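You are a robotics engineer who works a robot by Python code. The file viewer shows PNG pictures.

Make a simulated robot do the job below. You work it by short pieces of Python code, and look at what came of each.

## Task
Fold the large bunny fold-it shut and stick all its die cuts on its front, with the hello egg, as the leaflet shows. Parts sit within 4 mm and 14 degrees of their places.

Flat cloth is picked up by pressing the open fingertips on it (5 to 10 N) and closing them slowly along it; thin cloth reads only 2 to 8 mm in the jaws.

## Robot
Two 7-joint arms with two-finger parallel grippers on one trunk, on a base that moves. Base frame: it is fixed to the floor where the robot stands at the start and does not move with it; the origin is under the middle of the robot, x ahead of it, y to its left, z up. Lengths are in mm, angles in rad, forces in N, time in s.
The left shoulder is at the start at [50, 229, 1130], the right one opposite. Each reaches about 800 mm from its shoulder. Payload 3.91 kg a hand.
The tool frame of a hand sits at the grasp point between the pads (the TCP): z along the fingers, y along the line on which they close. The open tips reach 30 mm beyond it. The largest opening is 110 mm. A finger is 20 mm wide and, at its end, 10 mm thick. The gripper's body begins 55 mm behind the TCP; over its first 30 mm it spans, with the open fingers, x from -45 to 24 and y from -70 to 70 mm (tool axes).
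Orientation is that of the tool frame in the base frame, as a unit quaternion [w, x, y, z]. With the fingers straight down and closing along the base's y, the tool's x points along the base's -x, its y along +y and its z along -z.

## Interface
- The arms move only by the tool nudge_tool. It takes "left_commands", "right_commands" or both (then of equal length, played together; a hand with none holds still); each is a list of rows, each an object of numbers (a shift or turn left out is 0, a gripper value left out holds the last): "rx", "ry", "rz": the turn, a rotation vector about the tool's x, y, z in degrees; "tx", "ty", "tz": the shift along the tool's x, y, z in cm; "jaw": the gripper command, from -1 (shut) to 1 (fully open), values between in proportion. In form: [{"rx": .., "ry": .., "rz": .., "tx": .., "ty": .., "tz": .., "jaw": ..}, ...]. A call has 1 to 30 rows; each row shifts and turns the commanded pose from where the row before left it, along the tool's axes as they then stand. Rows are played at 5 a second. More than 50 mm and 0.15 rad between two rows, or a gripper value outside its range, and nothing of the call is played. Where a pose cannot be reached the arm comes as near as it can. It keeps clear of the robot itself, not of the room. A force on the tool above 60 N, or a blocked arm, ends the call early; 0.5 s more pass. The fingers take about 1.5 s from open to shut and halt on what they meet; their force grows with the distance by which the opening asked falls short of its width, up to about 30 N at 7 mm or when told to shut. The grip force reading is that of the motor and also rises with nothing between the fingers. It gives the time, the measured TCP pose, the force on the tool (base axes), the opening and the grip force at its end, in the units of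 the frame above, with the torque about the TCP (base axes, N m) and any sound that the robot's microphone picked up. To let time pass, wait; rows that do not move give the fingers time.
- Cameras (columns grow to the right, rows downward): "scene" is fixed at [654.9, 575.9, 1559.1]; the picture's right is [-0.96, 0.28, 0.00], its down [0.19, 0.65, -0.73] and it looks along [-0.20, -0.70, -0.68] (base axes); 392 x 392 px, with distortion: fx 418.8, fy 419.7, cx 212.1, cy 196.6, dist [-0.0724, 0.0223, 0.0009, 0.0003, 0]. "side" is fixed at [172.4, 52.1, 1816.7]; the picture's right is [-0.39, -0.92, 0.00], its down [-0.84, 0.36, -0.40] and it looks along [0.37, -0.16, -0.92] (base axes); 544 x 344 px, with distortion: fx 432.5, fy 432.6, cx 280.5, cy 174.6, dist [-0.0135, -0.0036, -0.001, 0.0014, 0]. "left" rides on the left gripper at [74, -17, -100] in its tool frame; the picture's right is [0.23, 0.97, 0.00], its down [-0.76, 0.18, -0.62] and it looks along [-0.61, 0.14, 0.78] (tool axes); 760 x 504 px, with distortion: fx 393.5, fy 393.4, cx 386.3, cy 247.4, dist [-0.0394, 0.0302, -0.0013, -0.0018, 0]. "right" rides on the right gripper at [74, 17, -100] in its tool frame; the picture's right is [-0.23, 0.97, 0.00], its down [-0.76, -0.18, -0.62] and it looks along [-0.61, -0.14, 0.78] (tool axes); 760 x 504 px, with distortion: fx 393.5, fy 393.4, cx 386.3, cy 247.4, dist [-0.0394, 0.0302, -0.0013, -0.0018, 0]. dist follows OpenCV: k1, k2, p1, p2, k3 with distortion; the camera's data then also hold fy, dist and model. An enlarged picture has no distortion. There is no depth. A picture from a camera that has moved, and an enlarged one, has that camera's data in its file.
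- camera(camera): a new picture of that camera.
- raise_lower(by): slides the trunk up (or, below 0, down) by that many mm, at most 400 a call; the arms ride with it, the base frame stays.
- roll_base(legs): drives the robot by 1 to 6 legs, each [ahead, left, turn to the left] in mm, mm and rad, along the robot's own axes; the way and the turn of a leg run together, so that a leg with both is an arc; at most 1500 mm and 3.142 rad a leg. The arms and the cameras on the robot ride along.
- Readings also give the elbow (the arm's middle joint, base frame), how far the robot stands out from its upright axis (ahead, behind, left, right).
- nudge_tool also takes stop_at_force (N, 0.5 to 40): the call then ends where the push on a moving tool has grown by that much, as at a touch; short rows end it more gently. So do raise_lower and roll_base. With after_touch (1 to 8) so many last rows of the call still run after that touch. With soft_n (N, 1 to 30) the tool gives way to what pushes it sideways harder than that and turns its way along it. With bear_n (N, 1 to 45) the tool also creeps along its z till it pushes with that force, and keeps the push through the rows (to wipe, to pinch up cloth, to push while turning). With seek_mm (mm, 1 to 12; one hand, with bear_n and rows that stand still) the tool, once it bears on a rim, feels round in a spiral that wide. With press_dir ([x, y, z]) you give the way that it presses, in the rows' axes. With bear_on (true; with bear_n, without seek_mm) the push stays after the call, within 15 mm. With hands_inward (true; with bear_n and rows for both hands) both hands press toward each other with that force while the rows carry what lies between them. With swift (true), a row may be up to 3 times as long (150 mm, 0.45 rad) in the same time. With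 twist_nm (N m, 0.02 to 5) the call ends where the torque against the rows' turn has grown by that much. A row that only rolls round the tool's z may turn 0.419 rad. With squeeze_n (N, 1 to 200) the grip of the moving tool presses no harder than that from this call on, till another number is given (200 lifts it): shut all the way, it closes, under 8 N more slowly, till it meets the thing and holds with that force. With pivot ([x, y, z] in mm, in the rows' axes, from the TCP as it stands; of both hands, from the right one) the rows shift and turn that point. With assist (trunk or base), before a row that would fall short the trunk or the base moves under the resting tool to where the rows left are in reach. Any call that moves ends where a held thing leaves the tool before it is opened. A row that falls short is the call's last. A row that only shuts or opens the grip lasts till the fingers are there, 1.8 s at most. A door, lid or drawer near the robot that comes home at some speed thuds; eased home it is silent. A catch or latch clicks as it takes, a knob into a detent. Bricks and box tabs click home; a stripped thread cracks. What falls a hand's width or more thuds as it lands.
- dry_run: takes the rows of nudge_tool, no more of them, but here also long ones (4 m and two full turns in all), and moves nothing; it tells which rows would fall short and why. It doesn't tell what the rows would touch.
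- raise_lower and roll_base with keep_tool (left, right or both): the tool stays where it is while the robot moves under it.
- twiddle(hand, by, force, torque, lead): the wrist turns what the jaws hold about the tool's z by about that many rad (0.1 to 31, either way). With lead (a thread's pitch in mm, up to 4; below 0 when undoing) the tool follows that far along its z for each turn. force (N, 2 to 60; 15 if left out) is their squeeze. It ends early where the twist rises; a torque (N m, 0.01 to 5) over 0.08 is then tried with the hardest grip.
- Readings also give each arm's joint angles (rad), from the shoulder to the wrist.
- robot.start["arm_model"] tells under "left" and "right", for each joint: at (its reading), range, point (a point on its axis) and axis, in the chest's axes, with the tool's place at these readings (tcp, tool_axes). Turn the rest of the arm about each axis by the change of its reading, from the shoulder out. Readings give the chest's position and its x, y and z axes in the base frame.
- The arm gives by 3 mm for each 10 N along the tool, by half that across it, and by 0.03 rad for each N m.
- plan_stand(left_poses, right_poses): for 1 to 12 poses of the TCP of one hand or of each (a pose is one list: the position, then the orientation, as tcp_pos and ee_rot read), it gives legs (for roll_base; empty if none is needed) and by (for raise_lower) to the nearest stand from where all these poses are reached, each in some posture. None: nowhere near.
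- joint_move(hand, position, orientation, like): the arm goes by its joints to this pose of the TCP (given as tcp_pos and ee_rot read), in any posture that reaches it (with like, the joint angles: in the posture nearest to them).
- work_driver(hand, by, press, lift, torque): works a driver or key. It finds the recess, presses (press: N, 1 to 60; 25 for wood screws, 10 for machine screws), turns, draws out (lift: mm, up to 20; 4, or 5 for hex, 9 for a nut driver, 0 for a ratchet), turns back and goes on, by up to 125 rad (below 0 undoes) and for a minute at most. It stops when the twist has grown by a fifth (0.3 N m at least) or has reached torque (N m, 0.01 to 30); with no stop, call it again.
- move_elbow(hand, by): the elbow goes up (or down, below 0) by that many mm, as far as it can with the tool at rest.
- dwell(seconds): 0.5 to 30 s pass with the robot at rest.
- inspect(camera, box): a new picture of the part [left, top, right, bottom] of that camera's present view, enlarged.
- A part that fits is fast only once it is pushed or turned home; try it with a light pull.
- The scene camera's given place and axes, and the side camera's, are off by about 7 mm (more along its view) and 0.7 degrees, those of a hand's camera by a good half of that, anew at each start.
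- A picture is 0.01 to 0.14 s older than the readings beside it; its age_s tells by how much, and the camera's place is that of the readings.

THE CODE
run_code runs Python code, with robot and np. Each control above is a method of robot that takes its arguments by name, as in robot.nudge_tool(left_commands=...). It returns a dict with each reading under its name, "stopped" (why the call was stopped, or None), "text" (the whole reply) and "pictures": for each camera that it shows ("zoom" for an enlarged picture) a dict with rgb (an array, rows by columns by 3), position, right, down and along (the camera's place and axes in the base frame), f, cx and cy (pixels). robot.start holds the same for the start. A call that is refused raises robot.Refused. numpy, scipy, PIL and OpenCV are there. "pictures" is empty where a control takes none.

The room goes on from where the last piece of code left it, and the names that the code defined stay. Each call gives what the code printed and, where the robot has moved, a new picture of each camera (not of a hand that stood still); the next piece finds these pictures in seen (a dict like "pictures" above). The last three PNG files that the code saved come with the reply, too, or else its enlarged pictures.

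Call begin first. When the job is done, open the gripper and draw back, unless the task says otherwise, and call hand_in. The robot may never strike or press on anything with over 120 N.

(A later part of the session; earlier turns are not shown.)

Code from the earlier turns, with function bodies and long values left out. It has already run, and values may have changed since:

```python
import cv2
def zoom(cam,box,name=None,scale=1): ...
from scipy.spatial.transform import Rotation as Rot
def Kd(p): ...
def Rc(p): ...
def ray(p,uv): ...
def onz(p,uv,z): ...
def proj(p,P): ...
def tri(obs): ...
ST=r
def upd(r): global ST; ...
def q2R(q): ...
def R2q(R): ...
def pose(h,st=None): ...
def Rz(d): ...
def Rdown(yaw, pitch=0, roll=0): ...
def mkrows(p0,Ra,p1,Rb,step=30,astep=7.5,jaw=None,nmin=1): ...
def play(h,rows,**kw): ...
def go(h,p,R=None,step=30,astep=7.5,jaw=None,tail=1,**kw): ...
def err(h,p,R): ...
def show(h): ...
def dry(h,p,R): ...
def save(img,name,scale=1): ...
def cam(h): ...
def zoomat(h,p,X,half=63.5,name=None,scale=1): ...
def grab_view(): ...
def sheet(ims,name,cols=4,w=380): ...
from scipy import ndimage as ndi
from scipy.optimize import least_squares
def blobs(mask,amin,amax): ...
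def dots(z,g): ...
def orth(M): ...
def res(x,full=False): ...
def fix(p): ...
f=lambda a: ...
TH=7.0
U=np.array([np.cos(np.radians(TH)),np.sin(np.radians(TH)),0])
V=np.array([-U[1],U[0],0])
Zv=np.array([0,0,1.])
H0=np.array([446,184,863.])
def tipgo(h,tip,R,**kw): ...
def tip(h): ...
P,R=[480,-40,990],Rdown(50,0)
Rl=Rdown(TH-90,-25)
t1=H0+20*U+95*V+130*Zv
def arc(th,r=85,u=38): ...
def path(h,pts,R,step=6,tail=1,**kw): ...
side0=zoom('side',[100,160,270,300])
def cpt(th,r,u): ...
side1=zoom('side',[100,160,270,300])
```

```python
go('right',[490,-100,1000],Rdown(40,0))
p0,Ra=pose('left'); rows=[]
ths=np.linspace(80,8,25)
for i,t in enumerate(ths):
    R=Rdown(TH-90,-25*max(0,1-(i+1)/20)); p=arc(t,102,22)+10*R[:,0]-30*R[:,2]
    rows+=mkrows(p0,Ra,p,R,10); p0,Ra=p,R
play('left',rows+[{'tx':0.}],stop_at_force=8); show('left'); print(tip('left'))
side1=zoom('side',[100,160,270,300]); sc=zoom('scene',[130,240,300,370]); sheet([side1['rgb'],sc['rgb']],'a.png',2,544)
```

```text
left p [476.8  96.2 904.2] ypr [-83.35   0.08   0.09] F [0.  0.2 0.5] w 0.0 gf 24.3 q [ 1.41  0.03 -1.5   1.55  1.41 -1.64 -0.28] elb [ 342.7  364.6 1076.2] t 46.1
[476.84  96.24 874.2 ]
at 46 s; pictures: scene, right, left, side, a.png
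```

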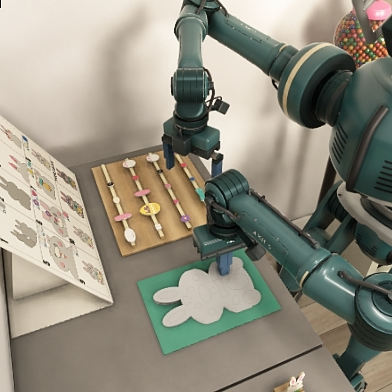

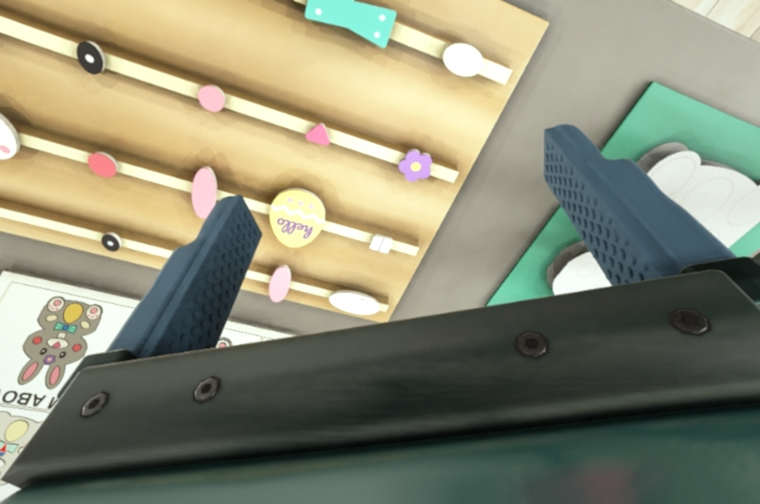

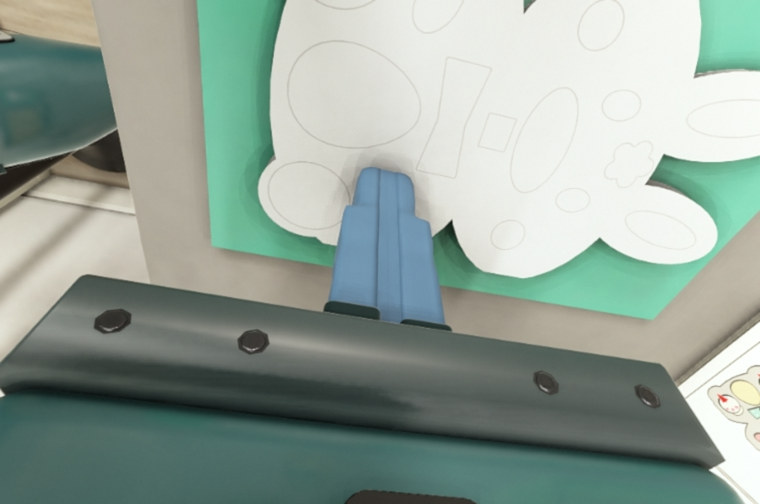

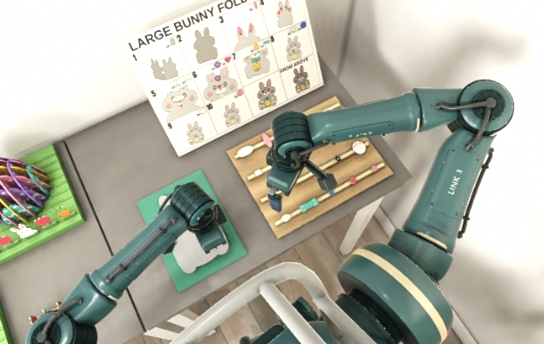

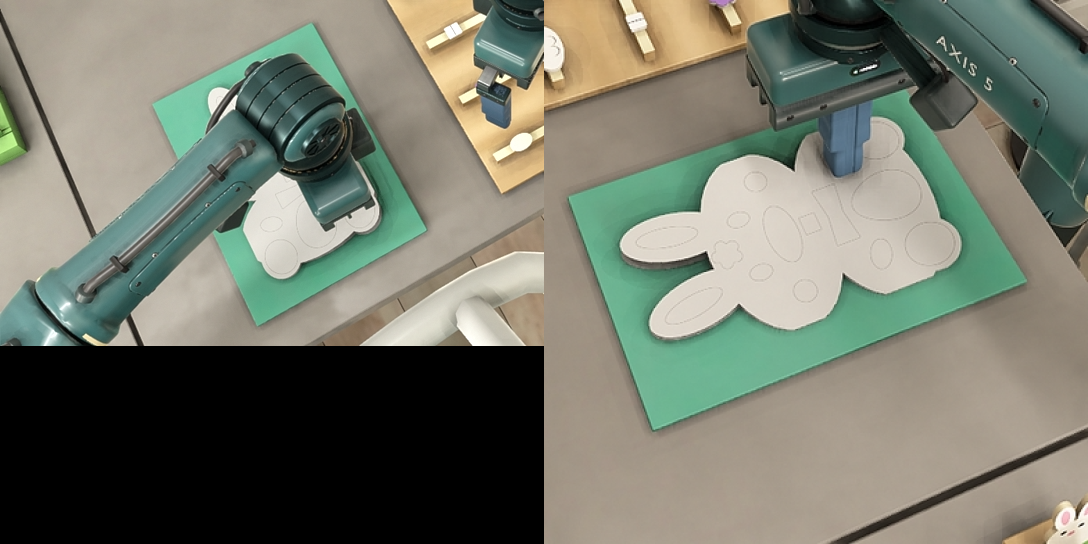

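```python
r=play('left',[{'tz':0.15}]*12,stop_at_force=5); print(r['text'][:300]); show('left'); print(tip('left'))
r=play('left',[{'tz':0.}]*6,bear_n=10); show('left'); print(tip('left'))
sc0=zoom('scene',[130,240,300,370])
play('left',[{'tz':-0.5}]*8+[{'tz':0.}]*5); show('left')
sc=zoom('scene',[130,240,300,370]); sheet([sc0['rgb'],sc['rgb']],'a.png',2,544)
```

```text
STOPPED stopped in row 12 (left hand): the force on the tool changed by as much as was asked; the commanded pose now lies on the row's line, as far along as the tool got
clock: 48.9
left_tcp_pos: [477.1, 95.0, 894.5]
left_ee_rot: [0.0, 0.665, 0.747, 0.0]
left_force: [-0.2, -0.2, 1.0]
left_wrist_torque: [0.02, -0.02, 0.0]
left_width: 0.0
left_gripper_force: 22.7
left_joint angles: [1.393, 0.035, -1.511, 1.552, 1.391, -1.62, -0.281]
left_elbow: [341.0, 364.7, 1071.7]

left p [477.1  95.  894.5] ypr [-83.35   0.     0.  ] F [-0.2 -0.2  1. ] w 0.0 gf 22.7 q [ 1.39  0.04 -1.51  1.55  1.39 -1.62 -0.28] elb [ 341.   364.7 1071.7] t 48.9
[477.1  95.  864.5]
left p [477.   95.  894.3] ypr [-83.35  -0.1    0.4 ] F [1.6 1.  8.2] w 0.0 gf 23.6 q [ 1.39  0.04 -1.51  1.55  1.39 -1.62 -0.28] elb [ 344.   367.5 1075.1] t 50.3
[477.21  94.97 864.3 ]
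left p [476.9  96.1 927.8] ypr [-83.35   0.09  -0.08] F [ 0.6 -0.3  0. ] w 0.0 gf 23.4 q [ 1.44  0.03 -1.46  1.56  1.44 -1.68 -0.27] elb [ 347.1  365.  1085.8] t 53.0
at 53 s; pictures: scene, left, side, a.png
```

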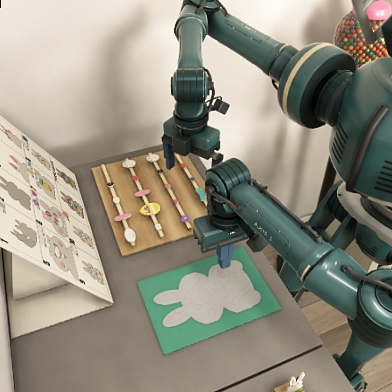

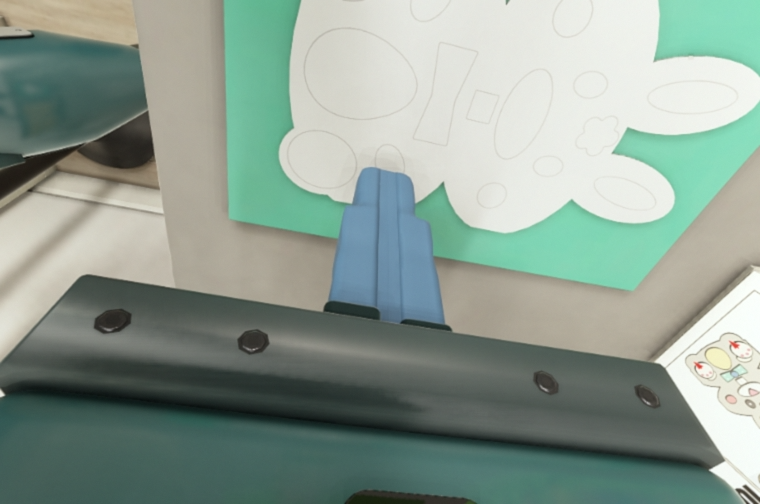

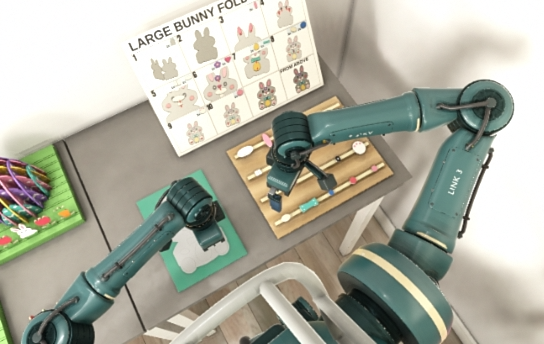

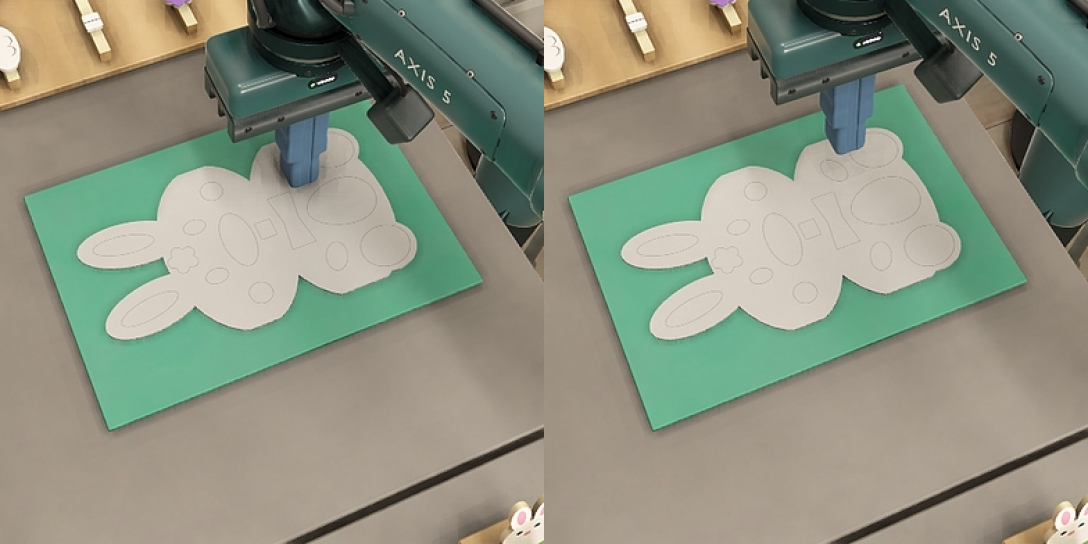

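```python
Rv=Rdown(TH-90)
for u in (18,90):
    c=H0+u*U-14*V; c[2]=864.4
    tipgo('left',c+20*Zv,Rv); tipgo('left',c+4*Zv,Rv,step=8)
    play('left',[{'tz':0.1}]*10,stop_at_force=4); play('left',[{'tz':0.}]*6,bear_n=10); print(tip('left'),ST['left_force'])
    play('left',[{'tz':-0.8}]*3)
tipgo('left',[490,200,1000],Rv); go('left',[440,400,1100],Rdown(TH-90,-15),jaw=1); show('left')
P,R=[560,105,950],Rdown(TH+8,25); print(dry('right',P,R)); go('right',[520,0,1000],R); go('right',P,R,tail=3); show('right')
```

```text
STOPPED stopped in row 8 (left hand): the force on the tool changed by as much as was asked; the commanded pose now lies on the row's line, as far along as the tool got
[464.18 174.39 863.7 ] [-0.5, 3.5, 10.3]
STOPPED stopped in row 6 (left hand): the force on the tool changed by as much as was asked; the commanded pose now lies on the row's line, as far along as the tool got
[536.59 183.47 865.1 ] [-0.7, 1.3, 9.9]
left p [ 443.8  399.1 1099. ] ypr [-83.03 -14.98  -0.1 ] F [ 1.1  0.3 -0.6] w 109.9 gf 0.1 q [ 1.67  0.84 -1.21  1.6   1.89 -1.85 -0.91] elb [ 187.   551.2 1156.9] t 69.6
right hand would fall short: row 3, 4 (row 3: joint 1, 2 at its end (1 is at the shoulder); short by 26.0 mm and 0.07 rad; another posture of the arm reaches the last pose; with assist the robot looks for a place from which the rows are in reach)
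right p [528.7  23.1 988.9] ypr [15.23 25.02  0.2 ] F [-1.1 -0.4  0.4] w 109.9 gf 0.0 q [-1.16  2.56  1.09  1.6  -0.87  1.59 -2.23] elb [ 486.5 -223.6 1226.2] t 71.9
at 72 s; pictures: scene, right, left, side
```

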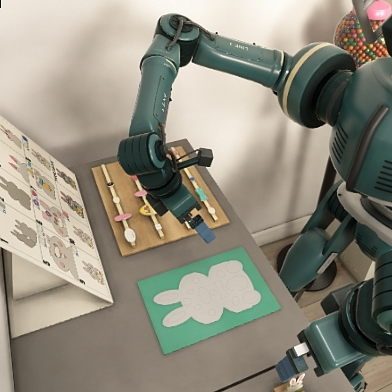

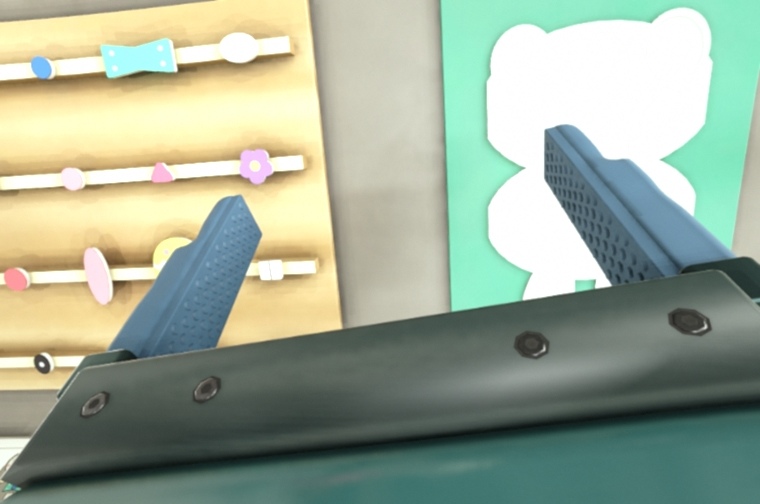

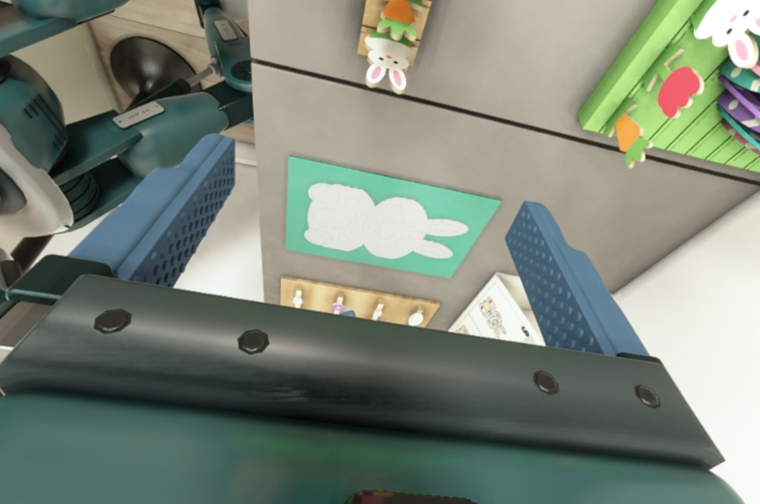

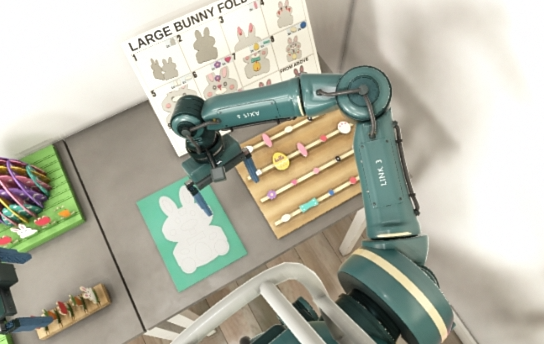

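```python
AM=robot.start['arm_model']
def fk(h,q,st=None):
    st=st or ST; m=AM[h]; R=np.eye(3); t=np.zeros(3); pts=[]
    for a,p,ax,qi in zip(m['at'],m['point'],m['axis'],q):
        p=np.array(p); ax=np.array(ax); ax=ax/np.linalg.norm(ax)
        pts.append(R@p+t)
        Ri=Rot.from_rotvec(ax*(qi-a)).as_matrix(); t=t+R@(p-Ri@p); R=R@Ri
    C=np.array(st['chest axes']).T; c=np.array(st['chest position'])
    return C@(R@np.array(m['tcp'])+t)+c, C@R@np.array(m['tool_axes']).T, np.array(pts)@C.T+c
def ik(h,P,R,q0,w=2.):
    rg=np.array(AM[h]['range']); q0=np.clip(q0,rg[:,0]+1e-3,rg[:,1]-1e-3)
    def f(q):
        p,Rr,_=fk(h,q); return np.r_[p-P,200*Rot.from_matrix(Rr@R.T).as_rotvec(),w*(q-q0)]
    s=least_squares(f,q0,bounds=(rg[:,0],rg[:,1])); return s.x,np.linalg.norm(s.fun[:6])
q=np.array(ST['right_joint angles']); print(fk('right',q)[0],pose('right')[0])
q2=q.copy(); q2[0]+=np.pi; q2[1]=np.pi-q2[1]; q2[2]-=np.pi; print(q2,fk('right',q2)[0])
qn=np.array([1.7,0.6,-1.7,1.7,-1.2,1.5,-1.8])
for P in ([610,170,895],[450,160,895],[450,90,895],[690,-230,910],[660,-50,910],[470,-320,910],[450,-70,910]):
    for yaw in (20,-83):
        s,e=ik('right',np.array(P,float),Rdown(yaw),qn); print(P,yaw,s,round(e,2),fk('right',s)[2][3])
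```

```text
[527.1   22.4  988.35] [528.7  23.1 988.9]
[ 1.98  0.58 -2.05  1.6  -0.87  1.59 -2.23] [527.05  22.34 988.34]
[610, 170, 895] 20 [ 1.62  0.22 -1.8   1.19 -1.44  1.38 -2.21] 0.03 [ 506.32 -107.24 1138.08]
[610, 170, 895] -83 [ 1.66  0.21 -1.88  1.19 -1.37  1.34 -0.42] 0.04 [ 505.15 -104.28 1149.8 ]
[450, 160, 895] 20 [ 1.65  0.29 -1.79  1.81 -1.54  1.36 -1.65] 0.01 [ 508.75 -128.16 1147.66]
[450, 160, 895] -83 [ 1.68  0.29 -1.82  1.81 -1.52  1.33  0.15] 0.07 [ 508.1  -126.81 1154.16]
[450, 90, 895] 20 [ 1.66  0.52 -1.8   2.03 -1.59  1.37 -1.65] 0.02 [ 508.2  -198.6  1146.08]
[450, 90, 895] -83 [ 1.64  0.52 -1.79  2.03 -1.6   1.38  0.14] 0.07 [ 508.3  -199.28 1142.78]
[690, -230, 910] 20 [ 1.68  1.14 -1.82  1.38 -1.5   1.44 -2.93] 0.03 [ 427.76 -371.97 1138.41]
[690, -230, 910] -83 [ 1.7   1.14 -1.84  1.38 -1.49  1.43 -1.13] 0.02 [ 427.93 -371.65 1140.75]
[660, -50, 910] 20 [ 1.68  0.82 -1.81  1.5  -1.49  1.41 -2.49] 0.02 [ 482.88 -288.54 1146.15]
[660, -50, 910] -83 [ 1.71  0.81 -1.86  1.5  -1.46  1.39 -0.7 ] 0.03 [ 482.94 -287.25 1152.65]
[470, -320, 910] 20 [ 1.58  1.93 -1.67  2.19 -1.63  1.49 -2.9 ] 0.05 [ 211.22 -470.95 1124.64]
[470, -320, 910] -83 [ 1.59  1.93 -1.69  2.19 -1.63  1.5  -1.1 ] 0.04 [ 210.97 -470.93 1122.63]
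[450, -70, 910] 20 [ 1.68  1.12 -1.81  2.37 -1.63  1.44 -1.91] 0.03 [ 431.8  -367.47 1139.64]
[450, -70, 910] -83 [ 1.66  1.13 -1.78  2.37 -1.64  1.45 -0.12] 0.06 [ 431.55 -367.92 1136.39]
at 72 s; pictures: none, as the robot has not moved
```

```python
P,R=np.array([480,-240,1100.]),Rdown(0)
go('right',[500,-60,1100],Rdown(0,10)); show('right')
go('right',P,R); show('right')
q=np.array(ST['right_joint angles'])
s,e=ik('right',P,R,qn); print(s,e)
for t in np.linspace(0,1,9):
    p_,R_,pts=fk('right',q+(s-q)*t); print(p_,pts[3],pts[5])
```

```text
right p [ 499.7  -61.3 1101.3] ypr [-0.36  9.87 -0.15] F [ 0.8  0.4 -0.1] w 109.9 gf 0.0 q [-0.75  2.22  1.09  1.93 -0.9   1.66 -1.9 ] elb [ 413.7 -335.  1268.8] t 73.7
right p [ 482.  -238.2 1100.4] ypr [ 0.11 -0.11 -0.  ] F [ 0.5 -1.4  0.4] w 109.9 gf 0.1 q [ 0.3   1.63  0.26  2.12 -1.21  2.01 -2.18] elb [ 313.4 -452.2 1153.5] t 76.4
[ 0.48  1.77  0.    2.12 -1.15  1.88 -2.24] 0.26879340720992023
[ 482.4  -239.51 1098.67] [ 312.87 -448.87 1154.41] [ 481.96 -239.6  1288.67]
[ 482.28 -238.81 1099.03] [ 310.82 -449.16 1159.31] [ 481.87 -238.62 1289.03]
[ 482.1  -238.34 1099.33] [ 308.53 -449.44 1164.11] [ 481.73 -237.94 1289.33]
[ 481.86 -238.09 1099.57] [ 306.   -449.73 1168.81] [ 481.54 -237.57 1289.56]
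[ 481.57 -238.07 1099.74] [ 303.25 -450.02 1173.39] [ 481.3  -237.5  1289.74]
[ 481.22 -238.27 1099.86] [ 300.26 -450.31 1177.85] [ 481.01 -237.74 1289.86]
[ 480.83 -238.68 1099.93] [ 297.05 -450.6  1182.18] [ 480.67 -238.28 1289.93]
[ 480.38 -239.31 1099.94] [ 293.62 -450.89 1186.37] [ 480.27 -239.13 1289.94]
[ 479.89 -240.14 1099.91] [ 289.98 -451.18 1190.41] [ 479.8  -240.29 1289.91]
at 76 s; pictures: scene, right, side
```

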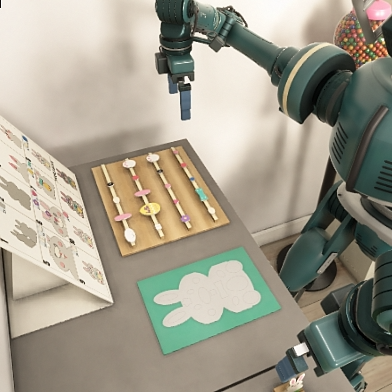

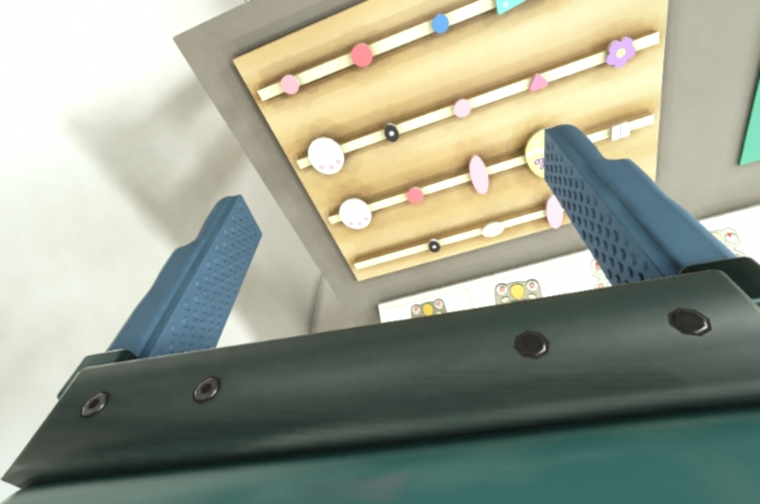

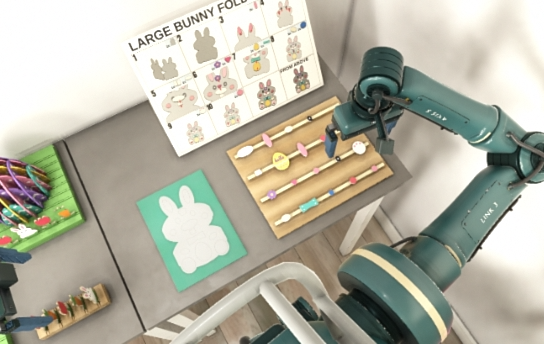

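```python
q=np.array(ST['right_joint angles'])
P,R=np.array([500,-130,1040.]),Rdown(0)
s,e=ik('right',P,R,np.array([2.0,1.1,-2.0,2.1,-1.2,1.7,-2.0]),w=3); print(s,e)
for t in np.linspace(0,1,7):
    p_,R_,pts=fk('right',q+(s-q)*t); print(p_,pts[3],pts[5])
r=upd(robot.joint_move(hand='right',position=list(P),orientation=R2q(R),like=list(s))); print(r['stopped']); show('right')
P,R=[540,105,960],Rdown(TH+8,20); print(dry('right',P,R))
```

```text
[ 2.18  1.27 -1.87  2.18 -1.27  1.7  -1.91] 0.014750502583243475
[ 482.4  -239.51 1098.67] [ 312.87 -448.87 1154.41] [ 481.96 -239.6  1288.67]
[ 486.47 -224.7  1078.44] [ 319.01 -447.59 1136.09] [ 490.21 -238.48 1267.9 ]
[ 490.86 -200.93 1062.46] [ 333.22 -441.45 1124.42] [ 498.35 -224.31 1250.87]
[ 494.1  -173.53 1051.68] [ 351.72 -431.93 1123.03] [ 504.07 -200.35 1239.51]
[ 495.83 -148.84 1045.17] [ 369.68 -421.07 1133.51] [ 505.79 -172.29 1233.46]
[ 497.2  -132.82 1041.49] [ 382.09 -411.09 1155.16] [ 503.79 -146.77 1230.86]
[ 500.01 -130.   1040.  ] [ 384.62 -403.98 1185.08] [ 500.04 -130.   1230.  ]
None
right p [ 499.5 -129.3 1039.1] ypr [ 0.23 -0.    0.11] F [-0.6 -0.5 -0.5] w 109.9 gf 0.1 q [ 1.26  1.24 -0.93  2.21 -1.44  1.91 -1.86] elb [ 399.4 -395.1 1128.5] t 80.3
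every row is in reach
at 80 s; pictures: scene, right, side
```

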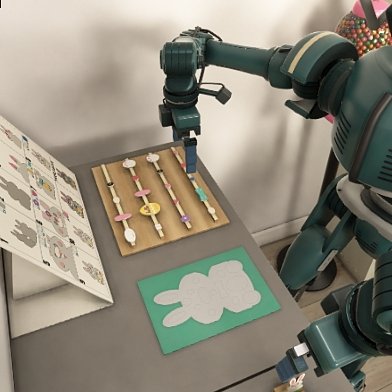

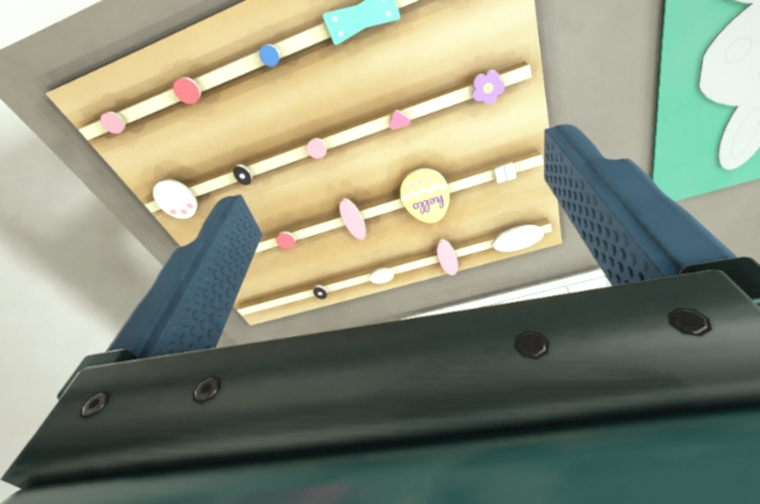

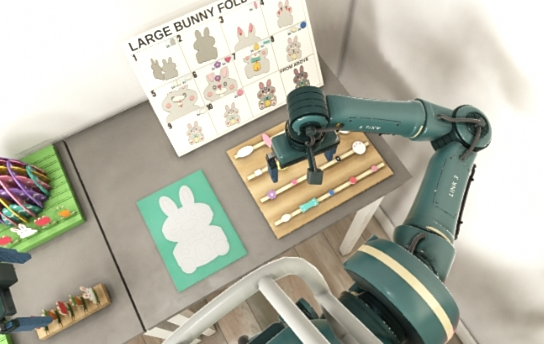

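```python
ZC=864.4
def ortho(p,c,z,w,h,s=8,th=None):
    # image: up = +U, right = -V ; w,h in mm, s px/mm
    jj,ii=np.meshgrid(np.arange(int(w*s)),np.arange(int(h*s)))
    P=np.array([c[0],c[1],z])+(h/2-(ii[...,None]+.5)/s)*U+(w/2-(jj[...,None]+.5)/s)*V
    Q=(P-p['position'])@Rc(p); K,d=Kd(p); xn=Q[...,0]/Q[...,2]; yn=Q[...,1]/Q[...,2]
    r2=xn*xn+yn*yn; k=1+d[0]*r2+d[1]*r2*r2
    xd=xn*k+2*d[2]*xn*yn+d[3]*(r2+2*xn*xn); yd=yn*k+d[2]*(r2+2*yn*yn)+2*d[3]*xn*yn
    mx=(K[0,0]*xd+K[0,2]).astype(np.float32); my=(K[1,1]*yd+K[1,2]).astype(np.float32)
    return cv2.remap(p['rgb'],mx,my,cv2.INTER_LINEAR)
def o2w(uv,c,z,w,h,s=8):
    uv=np.array(uv,float); return np.array([c[0],c[1],z])+(h/2-(uv[...,1:2]+.5)/s)*U+(w/2-(uv[...,0:1]+.5)/s)*V
def w2o(P,c,w,h,s=8):
    d=np.array(P,float)[...,:2]-np.array(c[:2]); return np.stack([(w/2-d@V[:2])*s-.5,(h/2-d@U[:2])*s-.5],-1)
go('right',[530,60,1000],Rdown(TH+8,20))
P,R=[535,125,980],Rdown(TH+10,25); go('right',P,R,tail=3); show('right')
CC=np.array([525,133.])
cv1=fix(cam('right')); cz1=fix(zoom('right',[200,20,590,278]))
save(ortho(cz1,CC,ZC,140,220,5),'a.png')
```

```text
right p [535.4 123.3 980.2] ypr [16.49 24.87 -0.02] F [-0.2 -0.1  0.1] w 109.9 gf 0.0 q [ 1.51  0.32 -1.46  1.28 -1.28  1.87 -2.07] elb [ 509.3 -134.8 1133.7] t 83.5
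at 84 s; pictures: scene, right, side, a.png
```

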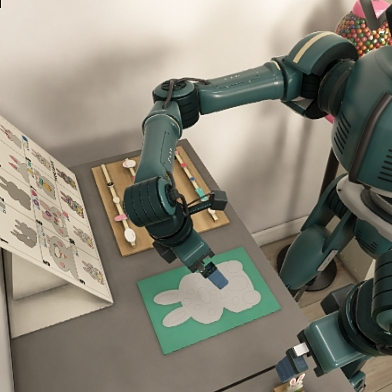

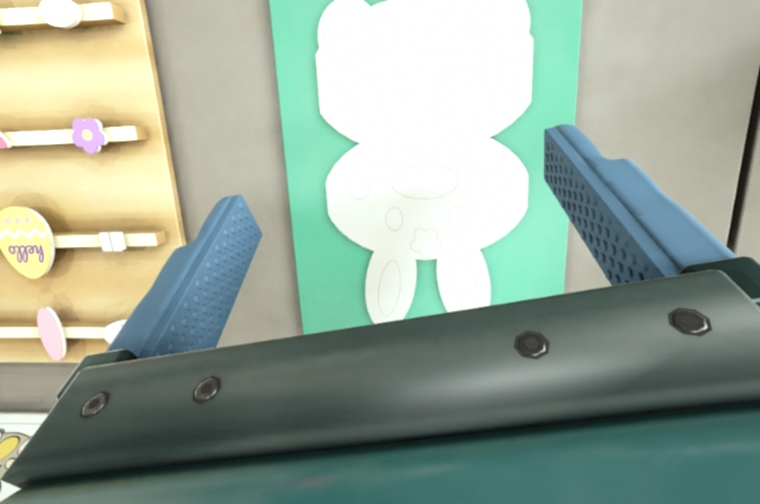

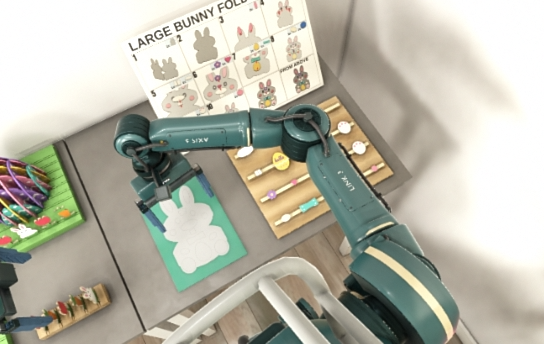

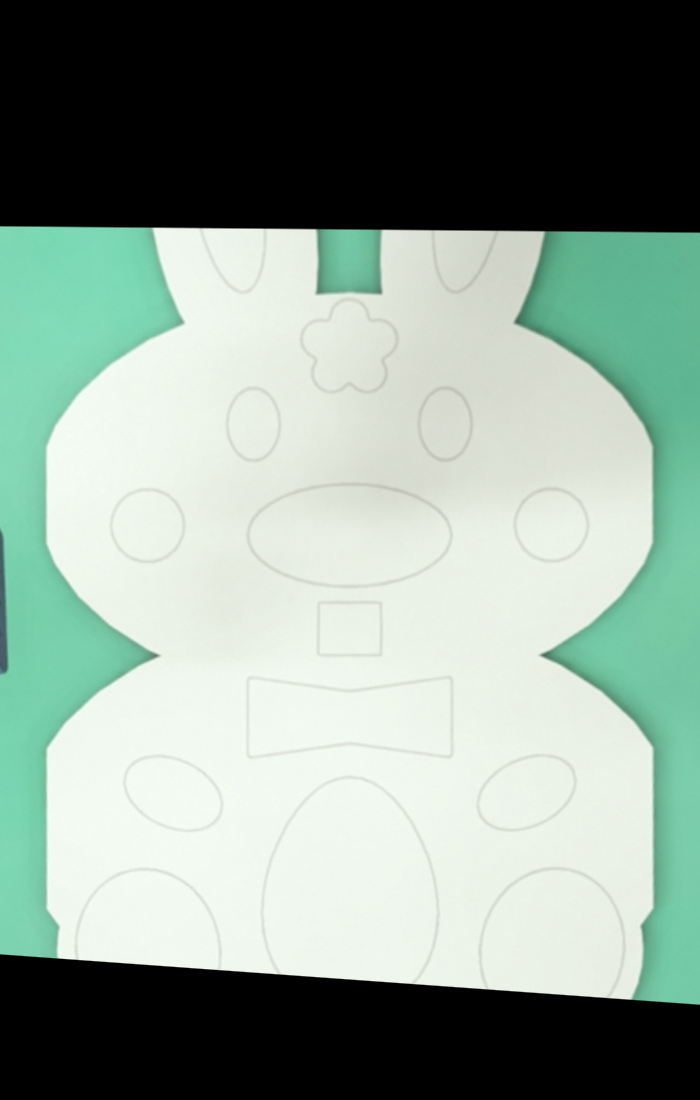

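```python
go('right',[480,120,975],Rdown(TH+10,22),tail=3); show('right')
cv2_=fix(cam('right')); uv=proj(cv2_,[470,126,ZC]); print(uv); cz2=fix(zoom('right',[uv[0]-180,max(0,uv[1]-120),uv[0]+180,max(0,uv[1]-120)+239]))
go('right',[580,135,965],Rdown(TH+10,10),tail=3); show('right')
cv3=fix(cam('right')); uv=proj(cv3,[580,140,ZC]); print(uv); cz3=fix(zoom('right',[uv[0]-180,max(0,uv[1]-120),uv[0]+180,max(0,uv[1]-120)+239]))
o1,o2,o3=[ortho(c,CC,ZC,140,220,5) for c in (cz1,cz2,cz3)]
save(np.hstack([o2,o3]),'a.png')
```

```text
right p [480.5 120.8 978.3] ypr [17.13 21.78  0.13] F [ 0.7 -0.7 -1.1] w 109.9 gf 0.0 q [ 1.52  0.39 -1.49  1.57 -1.25  1.76 -1.88] elb [ 509.9 -155.  1134.7] t 84.7
[415.99 166.44]
right p [581.5 133.9 964.3] ypr [17.34 10.44  0.08] F [-0.4  0.   0.4] w 109.9 gf 0.0 q [ 1.55  0.33 -1.51  1.28 -1.45  1.71 -2.14] elb [ 509.6 -135.6 1138. ] t 86.1
[409.56 150.06]
at 86 s; pictures: scene, right, side, a.png
```

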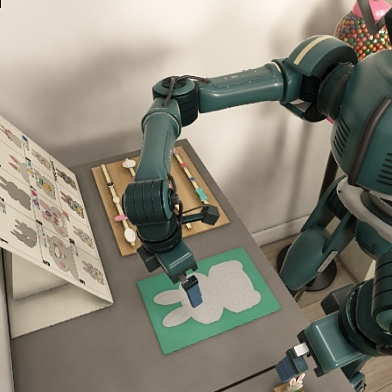

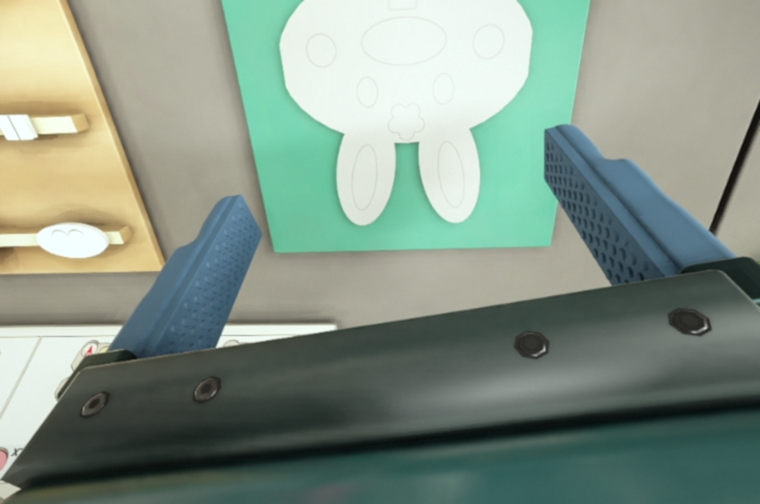

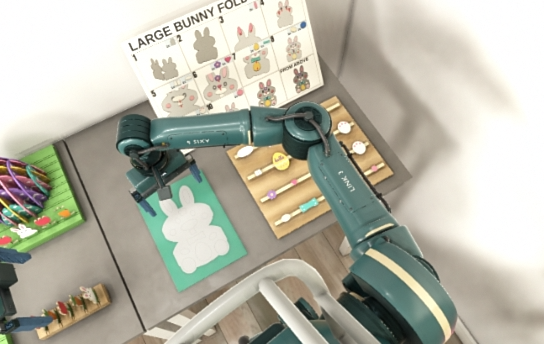

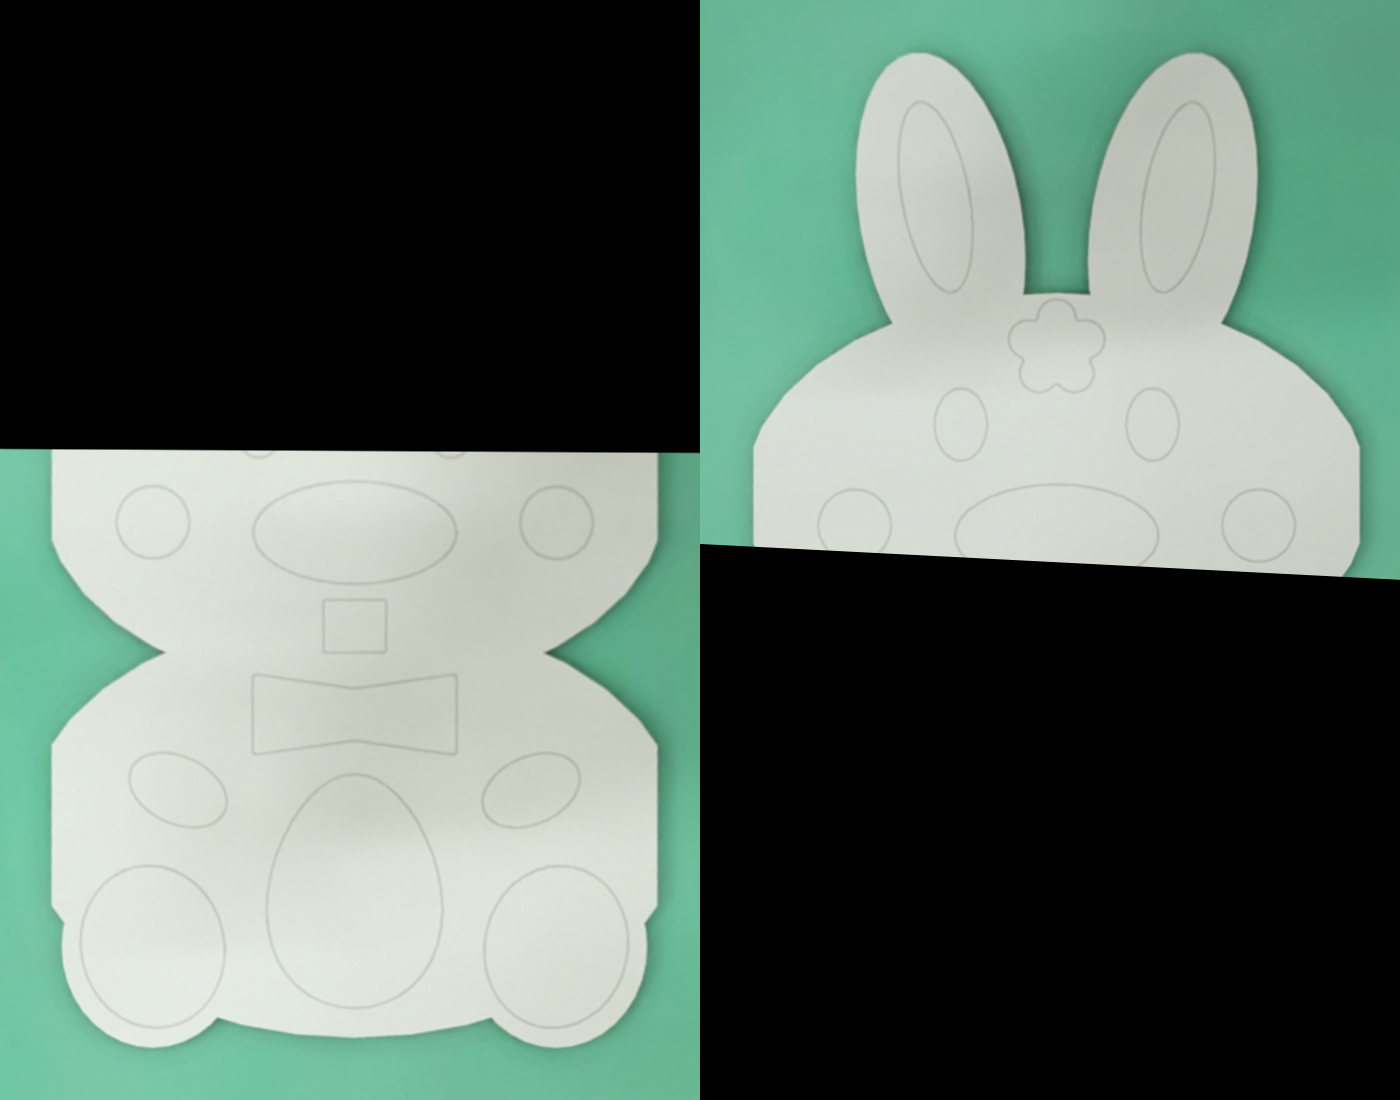

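```python
def regions(o,s=5):
    g=o.astype(np.float32).mean(2); bg=cv2.morphologyEx(cv2.GaussianBlur(g,(0,0),1),cv2.MORPH_CLOSE,np.ones((9,9)))
    line=(bg-cv2.GaussianBlur(g,(0,0),1))>4.0
    card=(o[...,1].astype(int)-o[...,0]<25)&(g>100)
    n,lab=cv2.connectedComponents((card&~line).astype(np.uint8),connectivity=4); out=[]
    for i in range(1,n):
        m=ndi.binary_fill_holes(lab==i); a=m.sum()/s/s
        if 60<a<1600:
            m=ndi.binary_dilation(m,iterations=2)
            if (g[ndi.binary_dilation(m,iterations=3)]<5).any(): continue
            yy,xx=np.nonzero(m); X=(xx+.5)/s-70; Y=110-(yy+.5)/s
            C=np.cov(X,Y); w,vv=np.linalg.eigh(C); ang=np.degrees(np.arctan2(vv[1,1],vv[0,1]))%180
            out.append((X.mean(),Y.mean(),4*np.sqrt(w[1]),4*np.sqrt(w[0]),ang,(X.max()+X.min())/2,(Y.max()+Y.min())/2,np.ptp(X),np.ptp(Y)))
    return np.array(out)
for o in (o1,o2,o3): print(regions(o))
```

```text
[[ -0.11  40.31  17.69  17.65 145.37  -0.2   40.8   18.6   18.2 ]
 [-19.28  25.11  13.95  10.13  89.83 -19.3   25.1   10.    14.  ]
 [ 19.06  25.19  13.92  10.11  89.8   19.1   25.2   10.    13.8 ]
 [ -0.08   2.92  40.01  20.15   0.06  -0.1    2.9   40.    20.  ]
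 [ 40.29   5.03  14.15  14.06 154.98  40.3    5.    14.    13.8 ]
 [-40.47   4.86  14.21  14.03   0.8  -40.4    4.8   14.2   13.8 ]
 [ -0.05 -15.79  14.12  11.89   0.58  -0.   -15.8   12.2   10.2 ]
 [ -0.09 -33.46  49.43  15.38   0.07   0.   -33.5   40.6   15.6 ]
 [ 35.33 -48.57  20.15  13.05  25.41  35.3  -48.6   19.2   14.6 ]
 [-35.35 -48.68  20.16  13.11 155.22 -35.4  -48.7   19.    14.4 ]]
[[  0.97   3.46  40.05  20.15 179.93   1.     3.5   40.2   20.  ]
 [-39.41   5.53  14.2   14.07   1.34 -39.4    5.5   14.2   14.  ]
 [ 41.32   5.43  14.13  14.01   7.64  41.3    5.4   14.    13.8 ]
 [  0.98 -15.23  14.22  11.88   0.33   1.   -15.2   12.2   10.2 ]
 [  0.89 -32.92  49.34  15.35 179.99   0.9  -32.9   40.4   15.6 ]
 [-34.4  -48.03  20.17  13.12 154.93 -34.4  -48.    19.    14.6 ]
 [ 36.22 -48.11  20.12  13.06  25.11  36.2  -48.1   19.    14.4 ]
 [  0.91 -69.23  46.18  34.59  89.98   0.9  -68.3   34.8   46.4 ]
 [-39.46 -79.36  32.21  28.35 102.9  -39.5  -79.3   28.4   32.  ]
 [ 41.24 -79.4   32.16  28.28  77.3   41.3  -79.4   28.4   31.8 ]]
[[-22.86  70.54  38.    13.29 100.25 -22.8   70.5   14.6   37.6 ]
 [ 25.57  70.53  37.97  13.21  79.87  25.5   70.5   14.4   37.6 ]
 [  1.35  40.24  17.8   17.77 152.57   1.3   40.8   18.8   18.2 ]
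 [-17.83  25.1   14.14  10.3   89.91 -17.8   25.1   10.2   14.  ]
 [ 20.53  25.08  14.1   10.23  89.78  20.6   25.1   10.2   14.  ]
 [ 41.74   4.88  14.26  14.17 173.85  41.8    4.9   14.2   14.  ]]
at 86 s; pictures: none, as the robot has not moved
```

```python
go('right',[560,-60,1010],Rdown(TH+5,0))
P,R=[660,-255,990],Rdown(TH+8,-10); print(dry('right',P,R)); go('right',P,R,tail=3); show('right')
lf=fix(cam('right'))
```

```text
every row is in reach
right p [ 657.3 -255.6  992.2] ypr [15.1  -9.85  0.08] F [-0.1 -0.4  0.2] w 109.9 gf 0.1 q [ 1.52  1.38 -1.36  1.67 -1.62  1.57 -2.79] elb [ 371.5 -420.8 1128.6] t 90.7
at 91 s; pictures: scene, right, side
```

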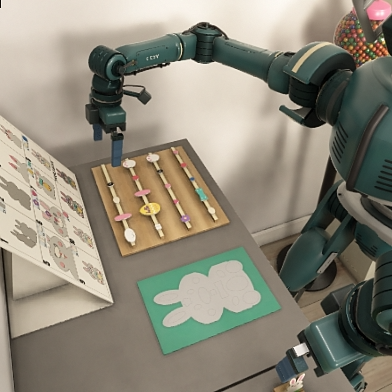

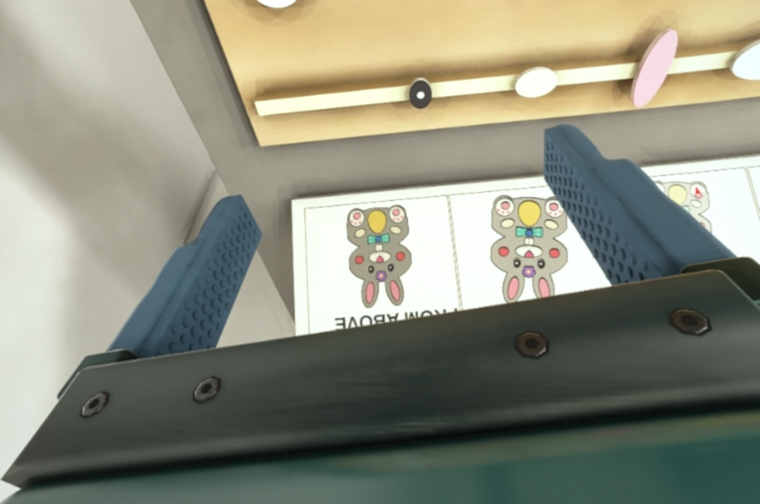

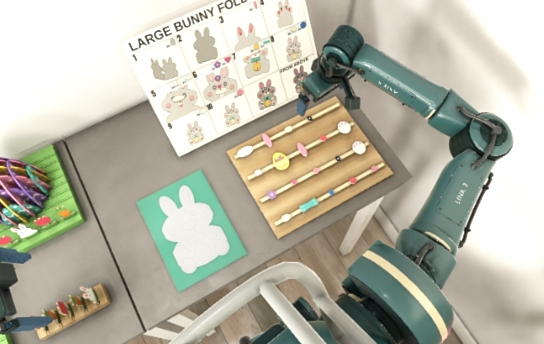

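```python
lz=zoom('right',[300,202,462,310]); lim=np.ascontiguousarray(lz['rgb'][::-1,::-1]); save(lim,'a.png',2)
```

```text
at 91 s; pictures: a.png
```

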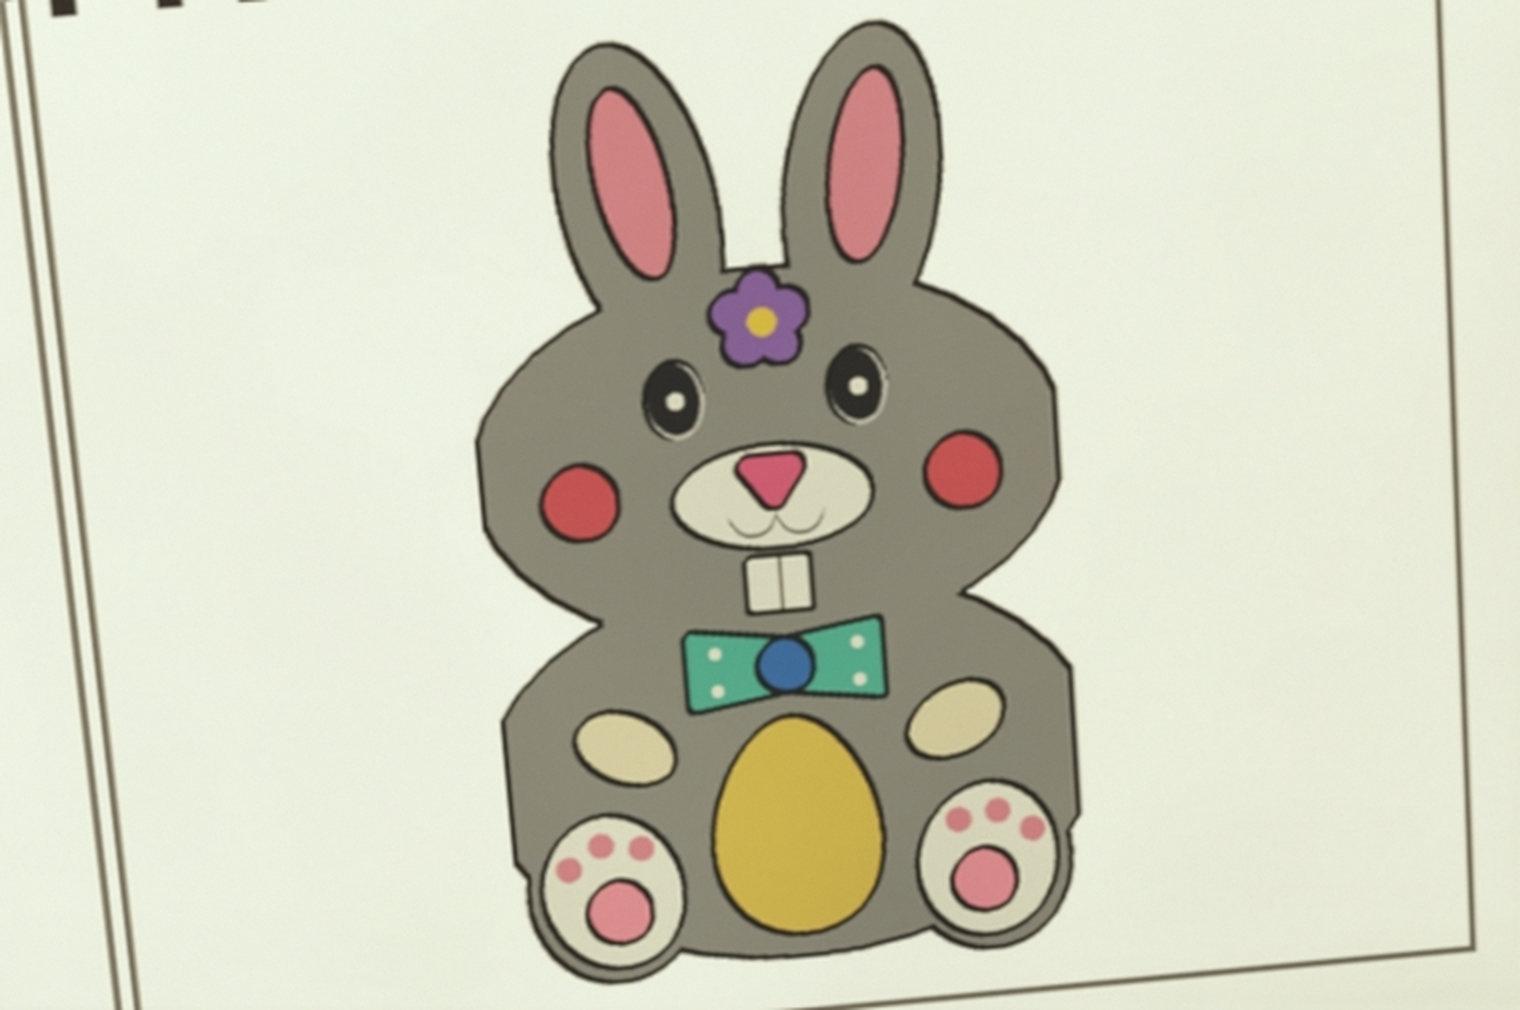

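```python
src=np.array([(631,184),(865,164),(761,321),(675,401),(858,385),(580,503),(963,470),(773,495),(779,583),(786,665),(625,748),(956,719),(614,891),(987,856)],float)
dst=np.array([(-24.2,70.7),(24.2,70.7),(0,40.4),(-19.2,25.3),(19.2,25.3),(-40.4,5.1),(40.4,5.1),(0,3.1),(0,-15.6),(0,-33.3),(-35.3,-48.5),(35.3,-48.5),(-40.35,-79.8),(40.35,-79.8)])
Hm,_=cv2.findHomography(src,dst); tf=lambda a:cv2.perspectiveTransform(np.array(a,float).reshape(-1,1,2),Hm).reshape(-1,2)
print(np.abs(tf(src)-dst).max())
print('pads',tf([(620,912),(985,878)])); print('knot',tf([(786,665)])); print('nose top,apex,left,right',tf([(770,453),(774,509),(735,468),(806,462)]))
print('toes',tf([(569,870),(601,846),(641,848),(958,819),(997,810),(1032,827)]))
# tray survey
TV=[]
for P,R in [([640,-200,985],Rdown(TH+10,15)),([600,-90,985],Rdown(TH+10,15)),([500,-110,985],Rdown(TH+10,20)),([520,-260,985],Rdown(TH+10,20)),([590,-270,985],Rdown(TH+10,20))]:
    go('right',P,R,tail=3); show('right'); TV.append(fix(cam('right')))
TC=np.array([565,-185.])
os_=[ortho(c,TC,881.2,330,270,2) for c in TV]
sheet(os_,'a.png',2,660)
```

```text
0.2859261234246877
pads [[-39.49 -84.63]
 [ 39.54 -84.62]]
knot [[  0.05 -33.46]]
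nose top,apex,left,right [[ 0.02 12.36]
 [-0.02  0.38]
 [-7.53  9.82]
 [ 7.4   9.79]]
toes [[-49.56 -74.21]
 [-42.31 -69.54]
 [-33.84 -70.8 ]
 [ 34.52 -70.84]
 [ 43.05 -69.64]
 [ 50.38 -74.15]]
right p [ 641.1 -200.9  980.9] ypr [17.02 14.9  -0.21] F [ 0.7  0.1 -0.7] w 109.9 gf 0.1 q [ 1.53  1.08 -1.41  1.42 -1.51  1.93 -2.75] elb [ 443.8 -354.2 1128.7] t 92.2
right p [603.7 -89.3 987.2] ypr [16.6  14.97  0.09] F [ 1.   0.4 -0.5] w 109.9 gf 0.0 q [ 1.56  0.92 -1.46  1.58 -1.4   1.86 -2.41] elb [ 468.9 -317.5 1141.2] t 93.7
right p [ 495.  -113.   983.5] ypr [17.31 19.66  0.2 ] F [-0.5 -0.1  0.6] w 109.9 gf 0.0 q [ 1.57  1.13 -1.49  2.   -1.25  1.85 -2.18] elb [ 430.3 -364.6 1139.7] t 95.2
right p [ 521.6 -256.9  985.1] ypr [17.01 20.44 -0.33] F [ 0.4 -0.2 -0.9] w 109.9 gf 0.2 q [ 1.55  1.45 -1.44  1.88 -1.37  2.   -2.63] elb [ 356.9 -426.3 1128.9] t 96.9
right p [ 591.2 -270.1  986.1] ypr [17.3  20.01  0.13] F [-0.6  1.3 -0.6] w 109.9 gf 0.1 q [ 1.55  1.3  -1.44  1.56 -1.46  2.01 -2.81] elb [ 394.5 -404.9 1132.1] t 98.2
at 98 s; pictures: scene, right, side, a.png
```

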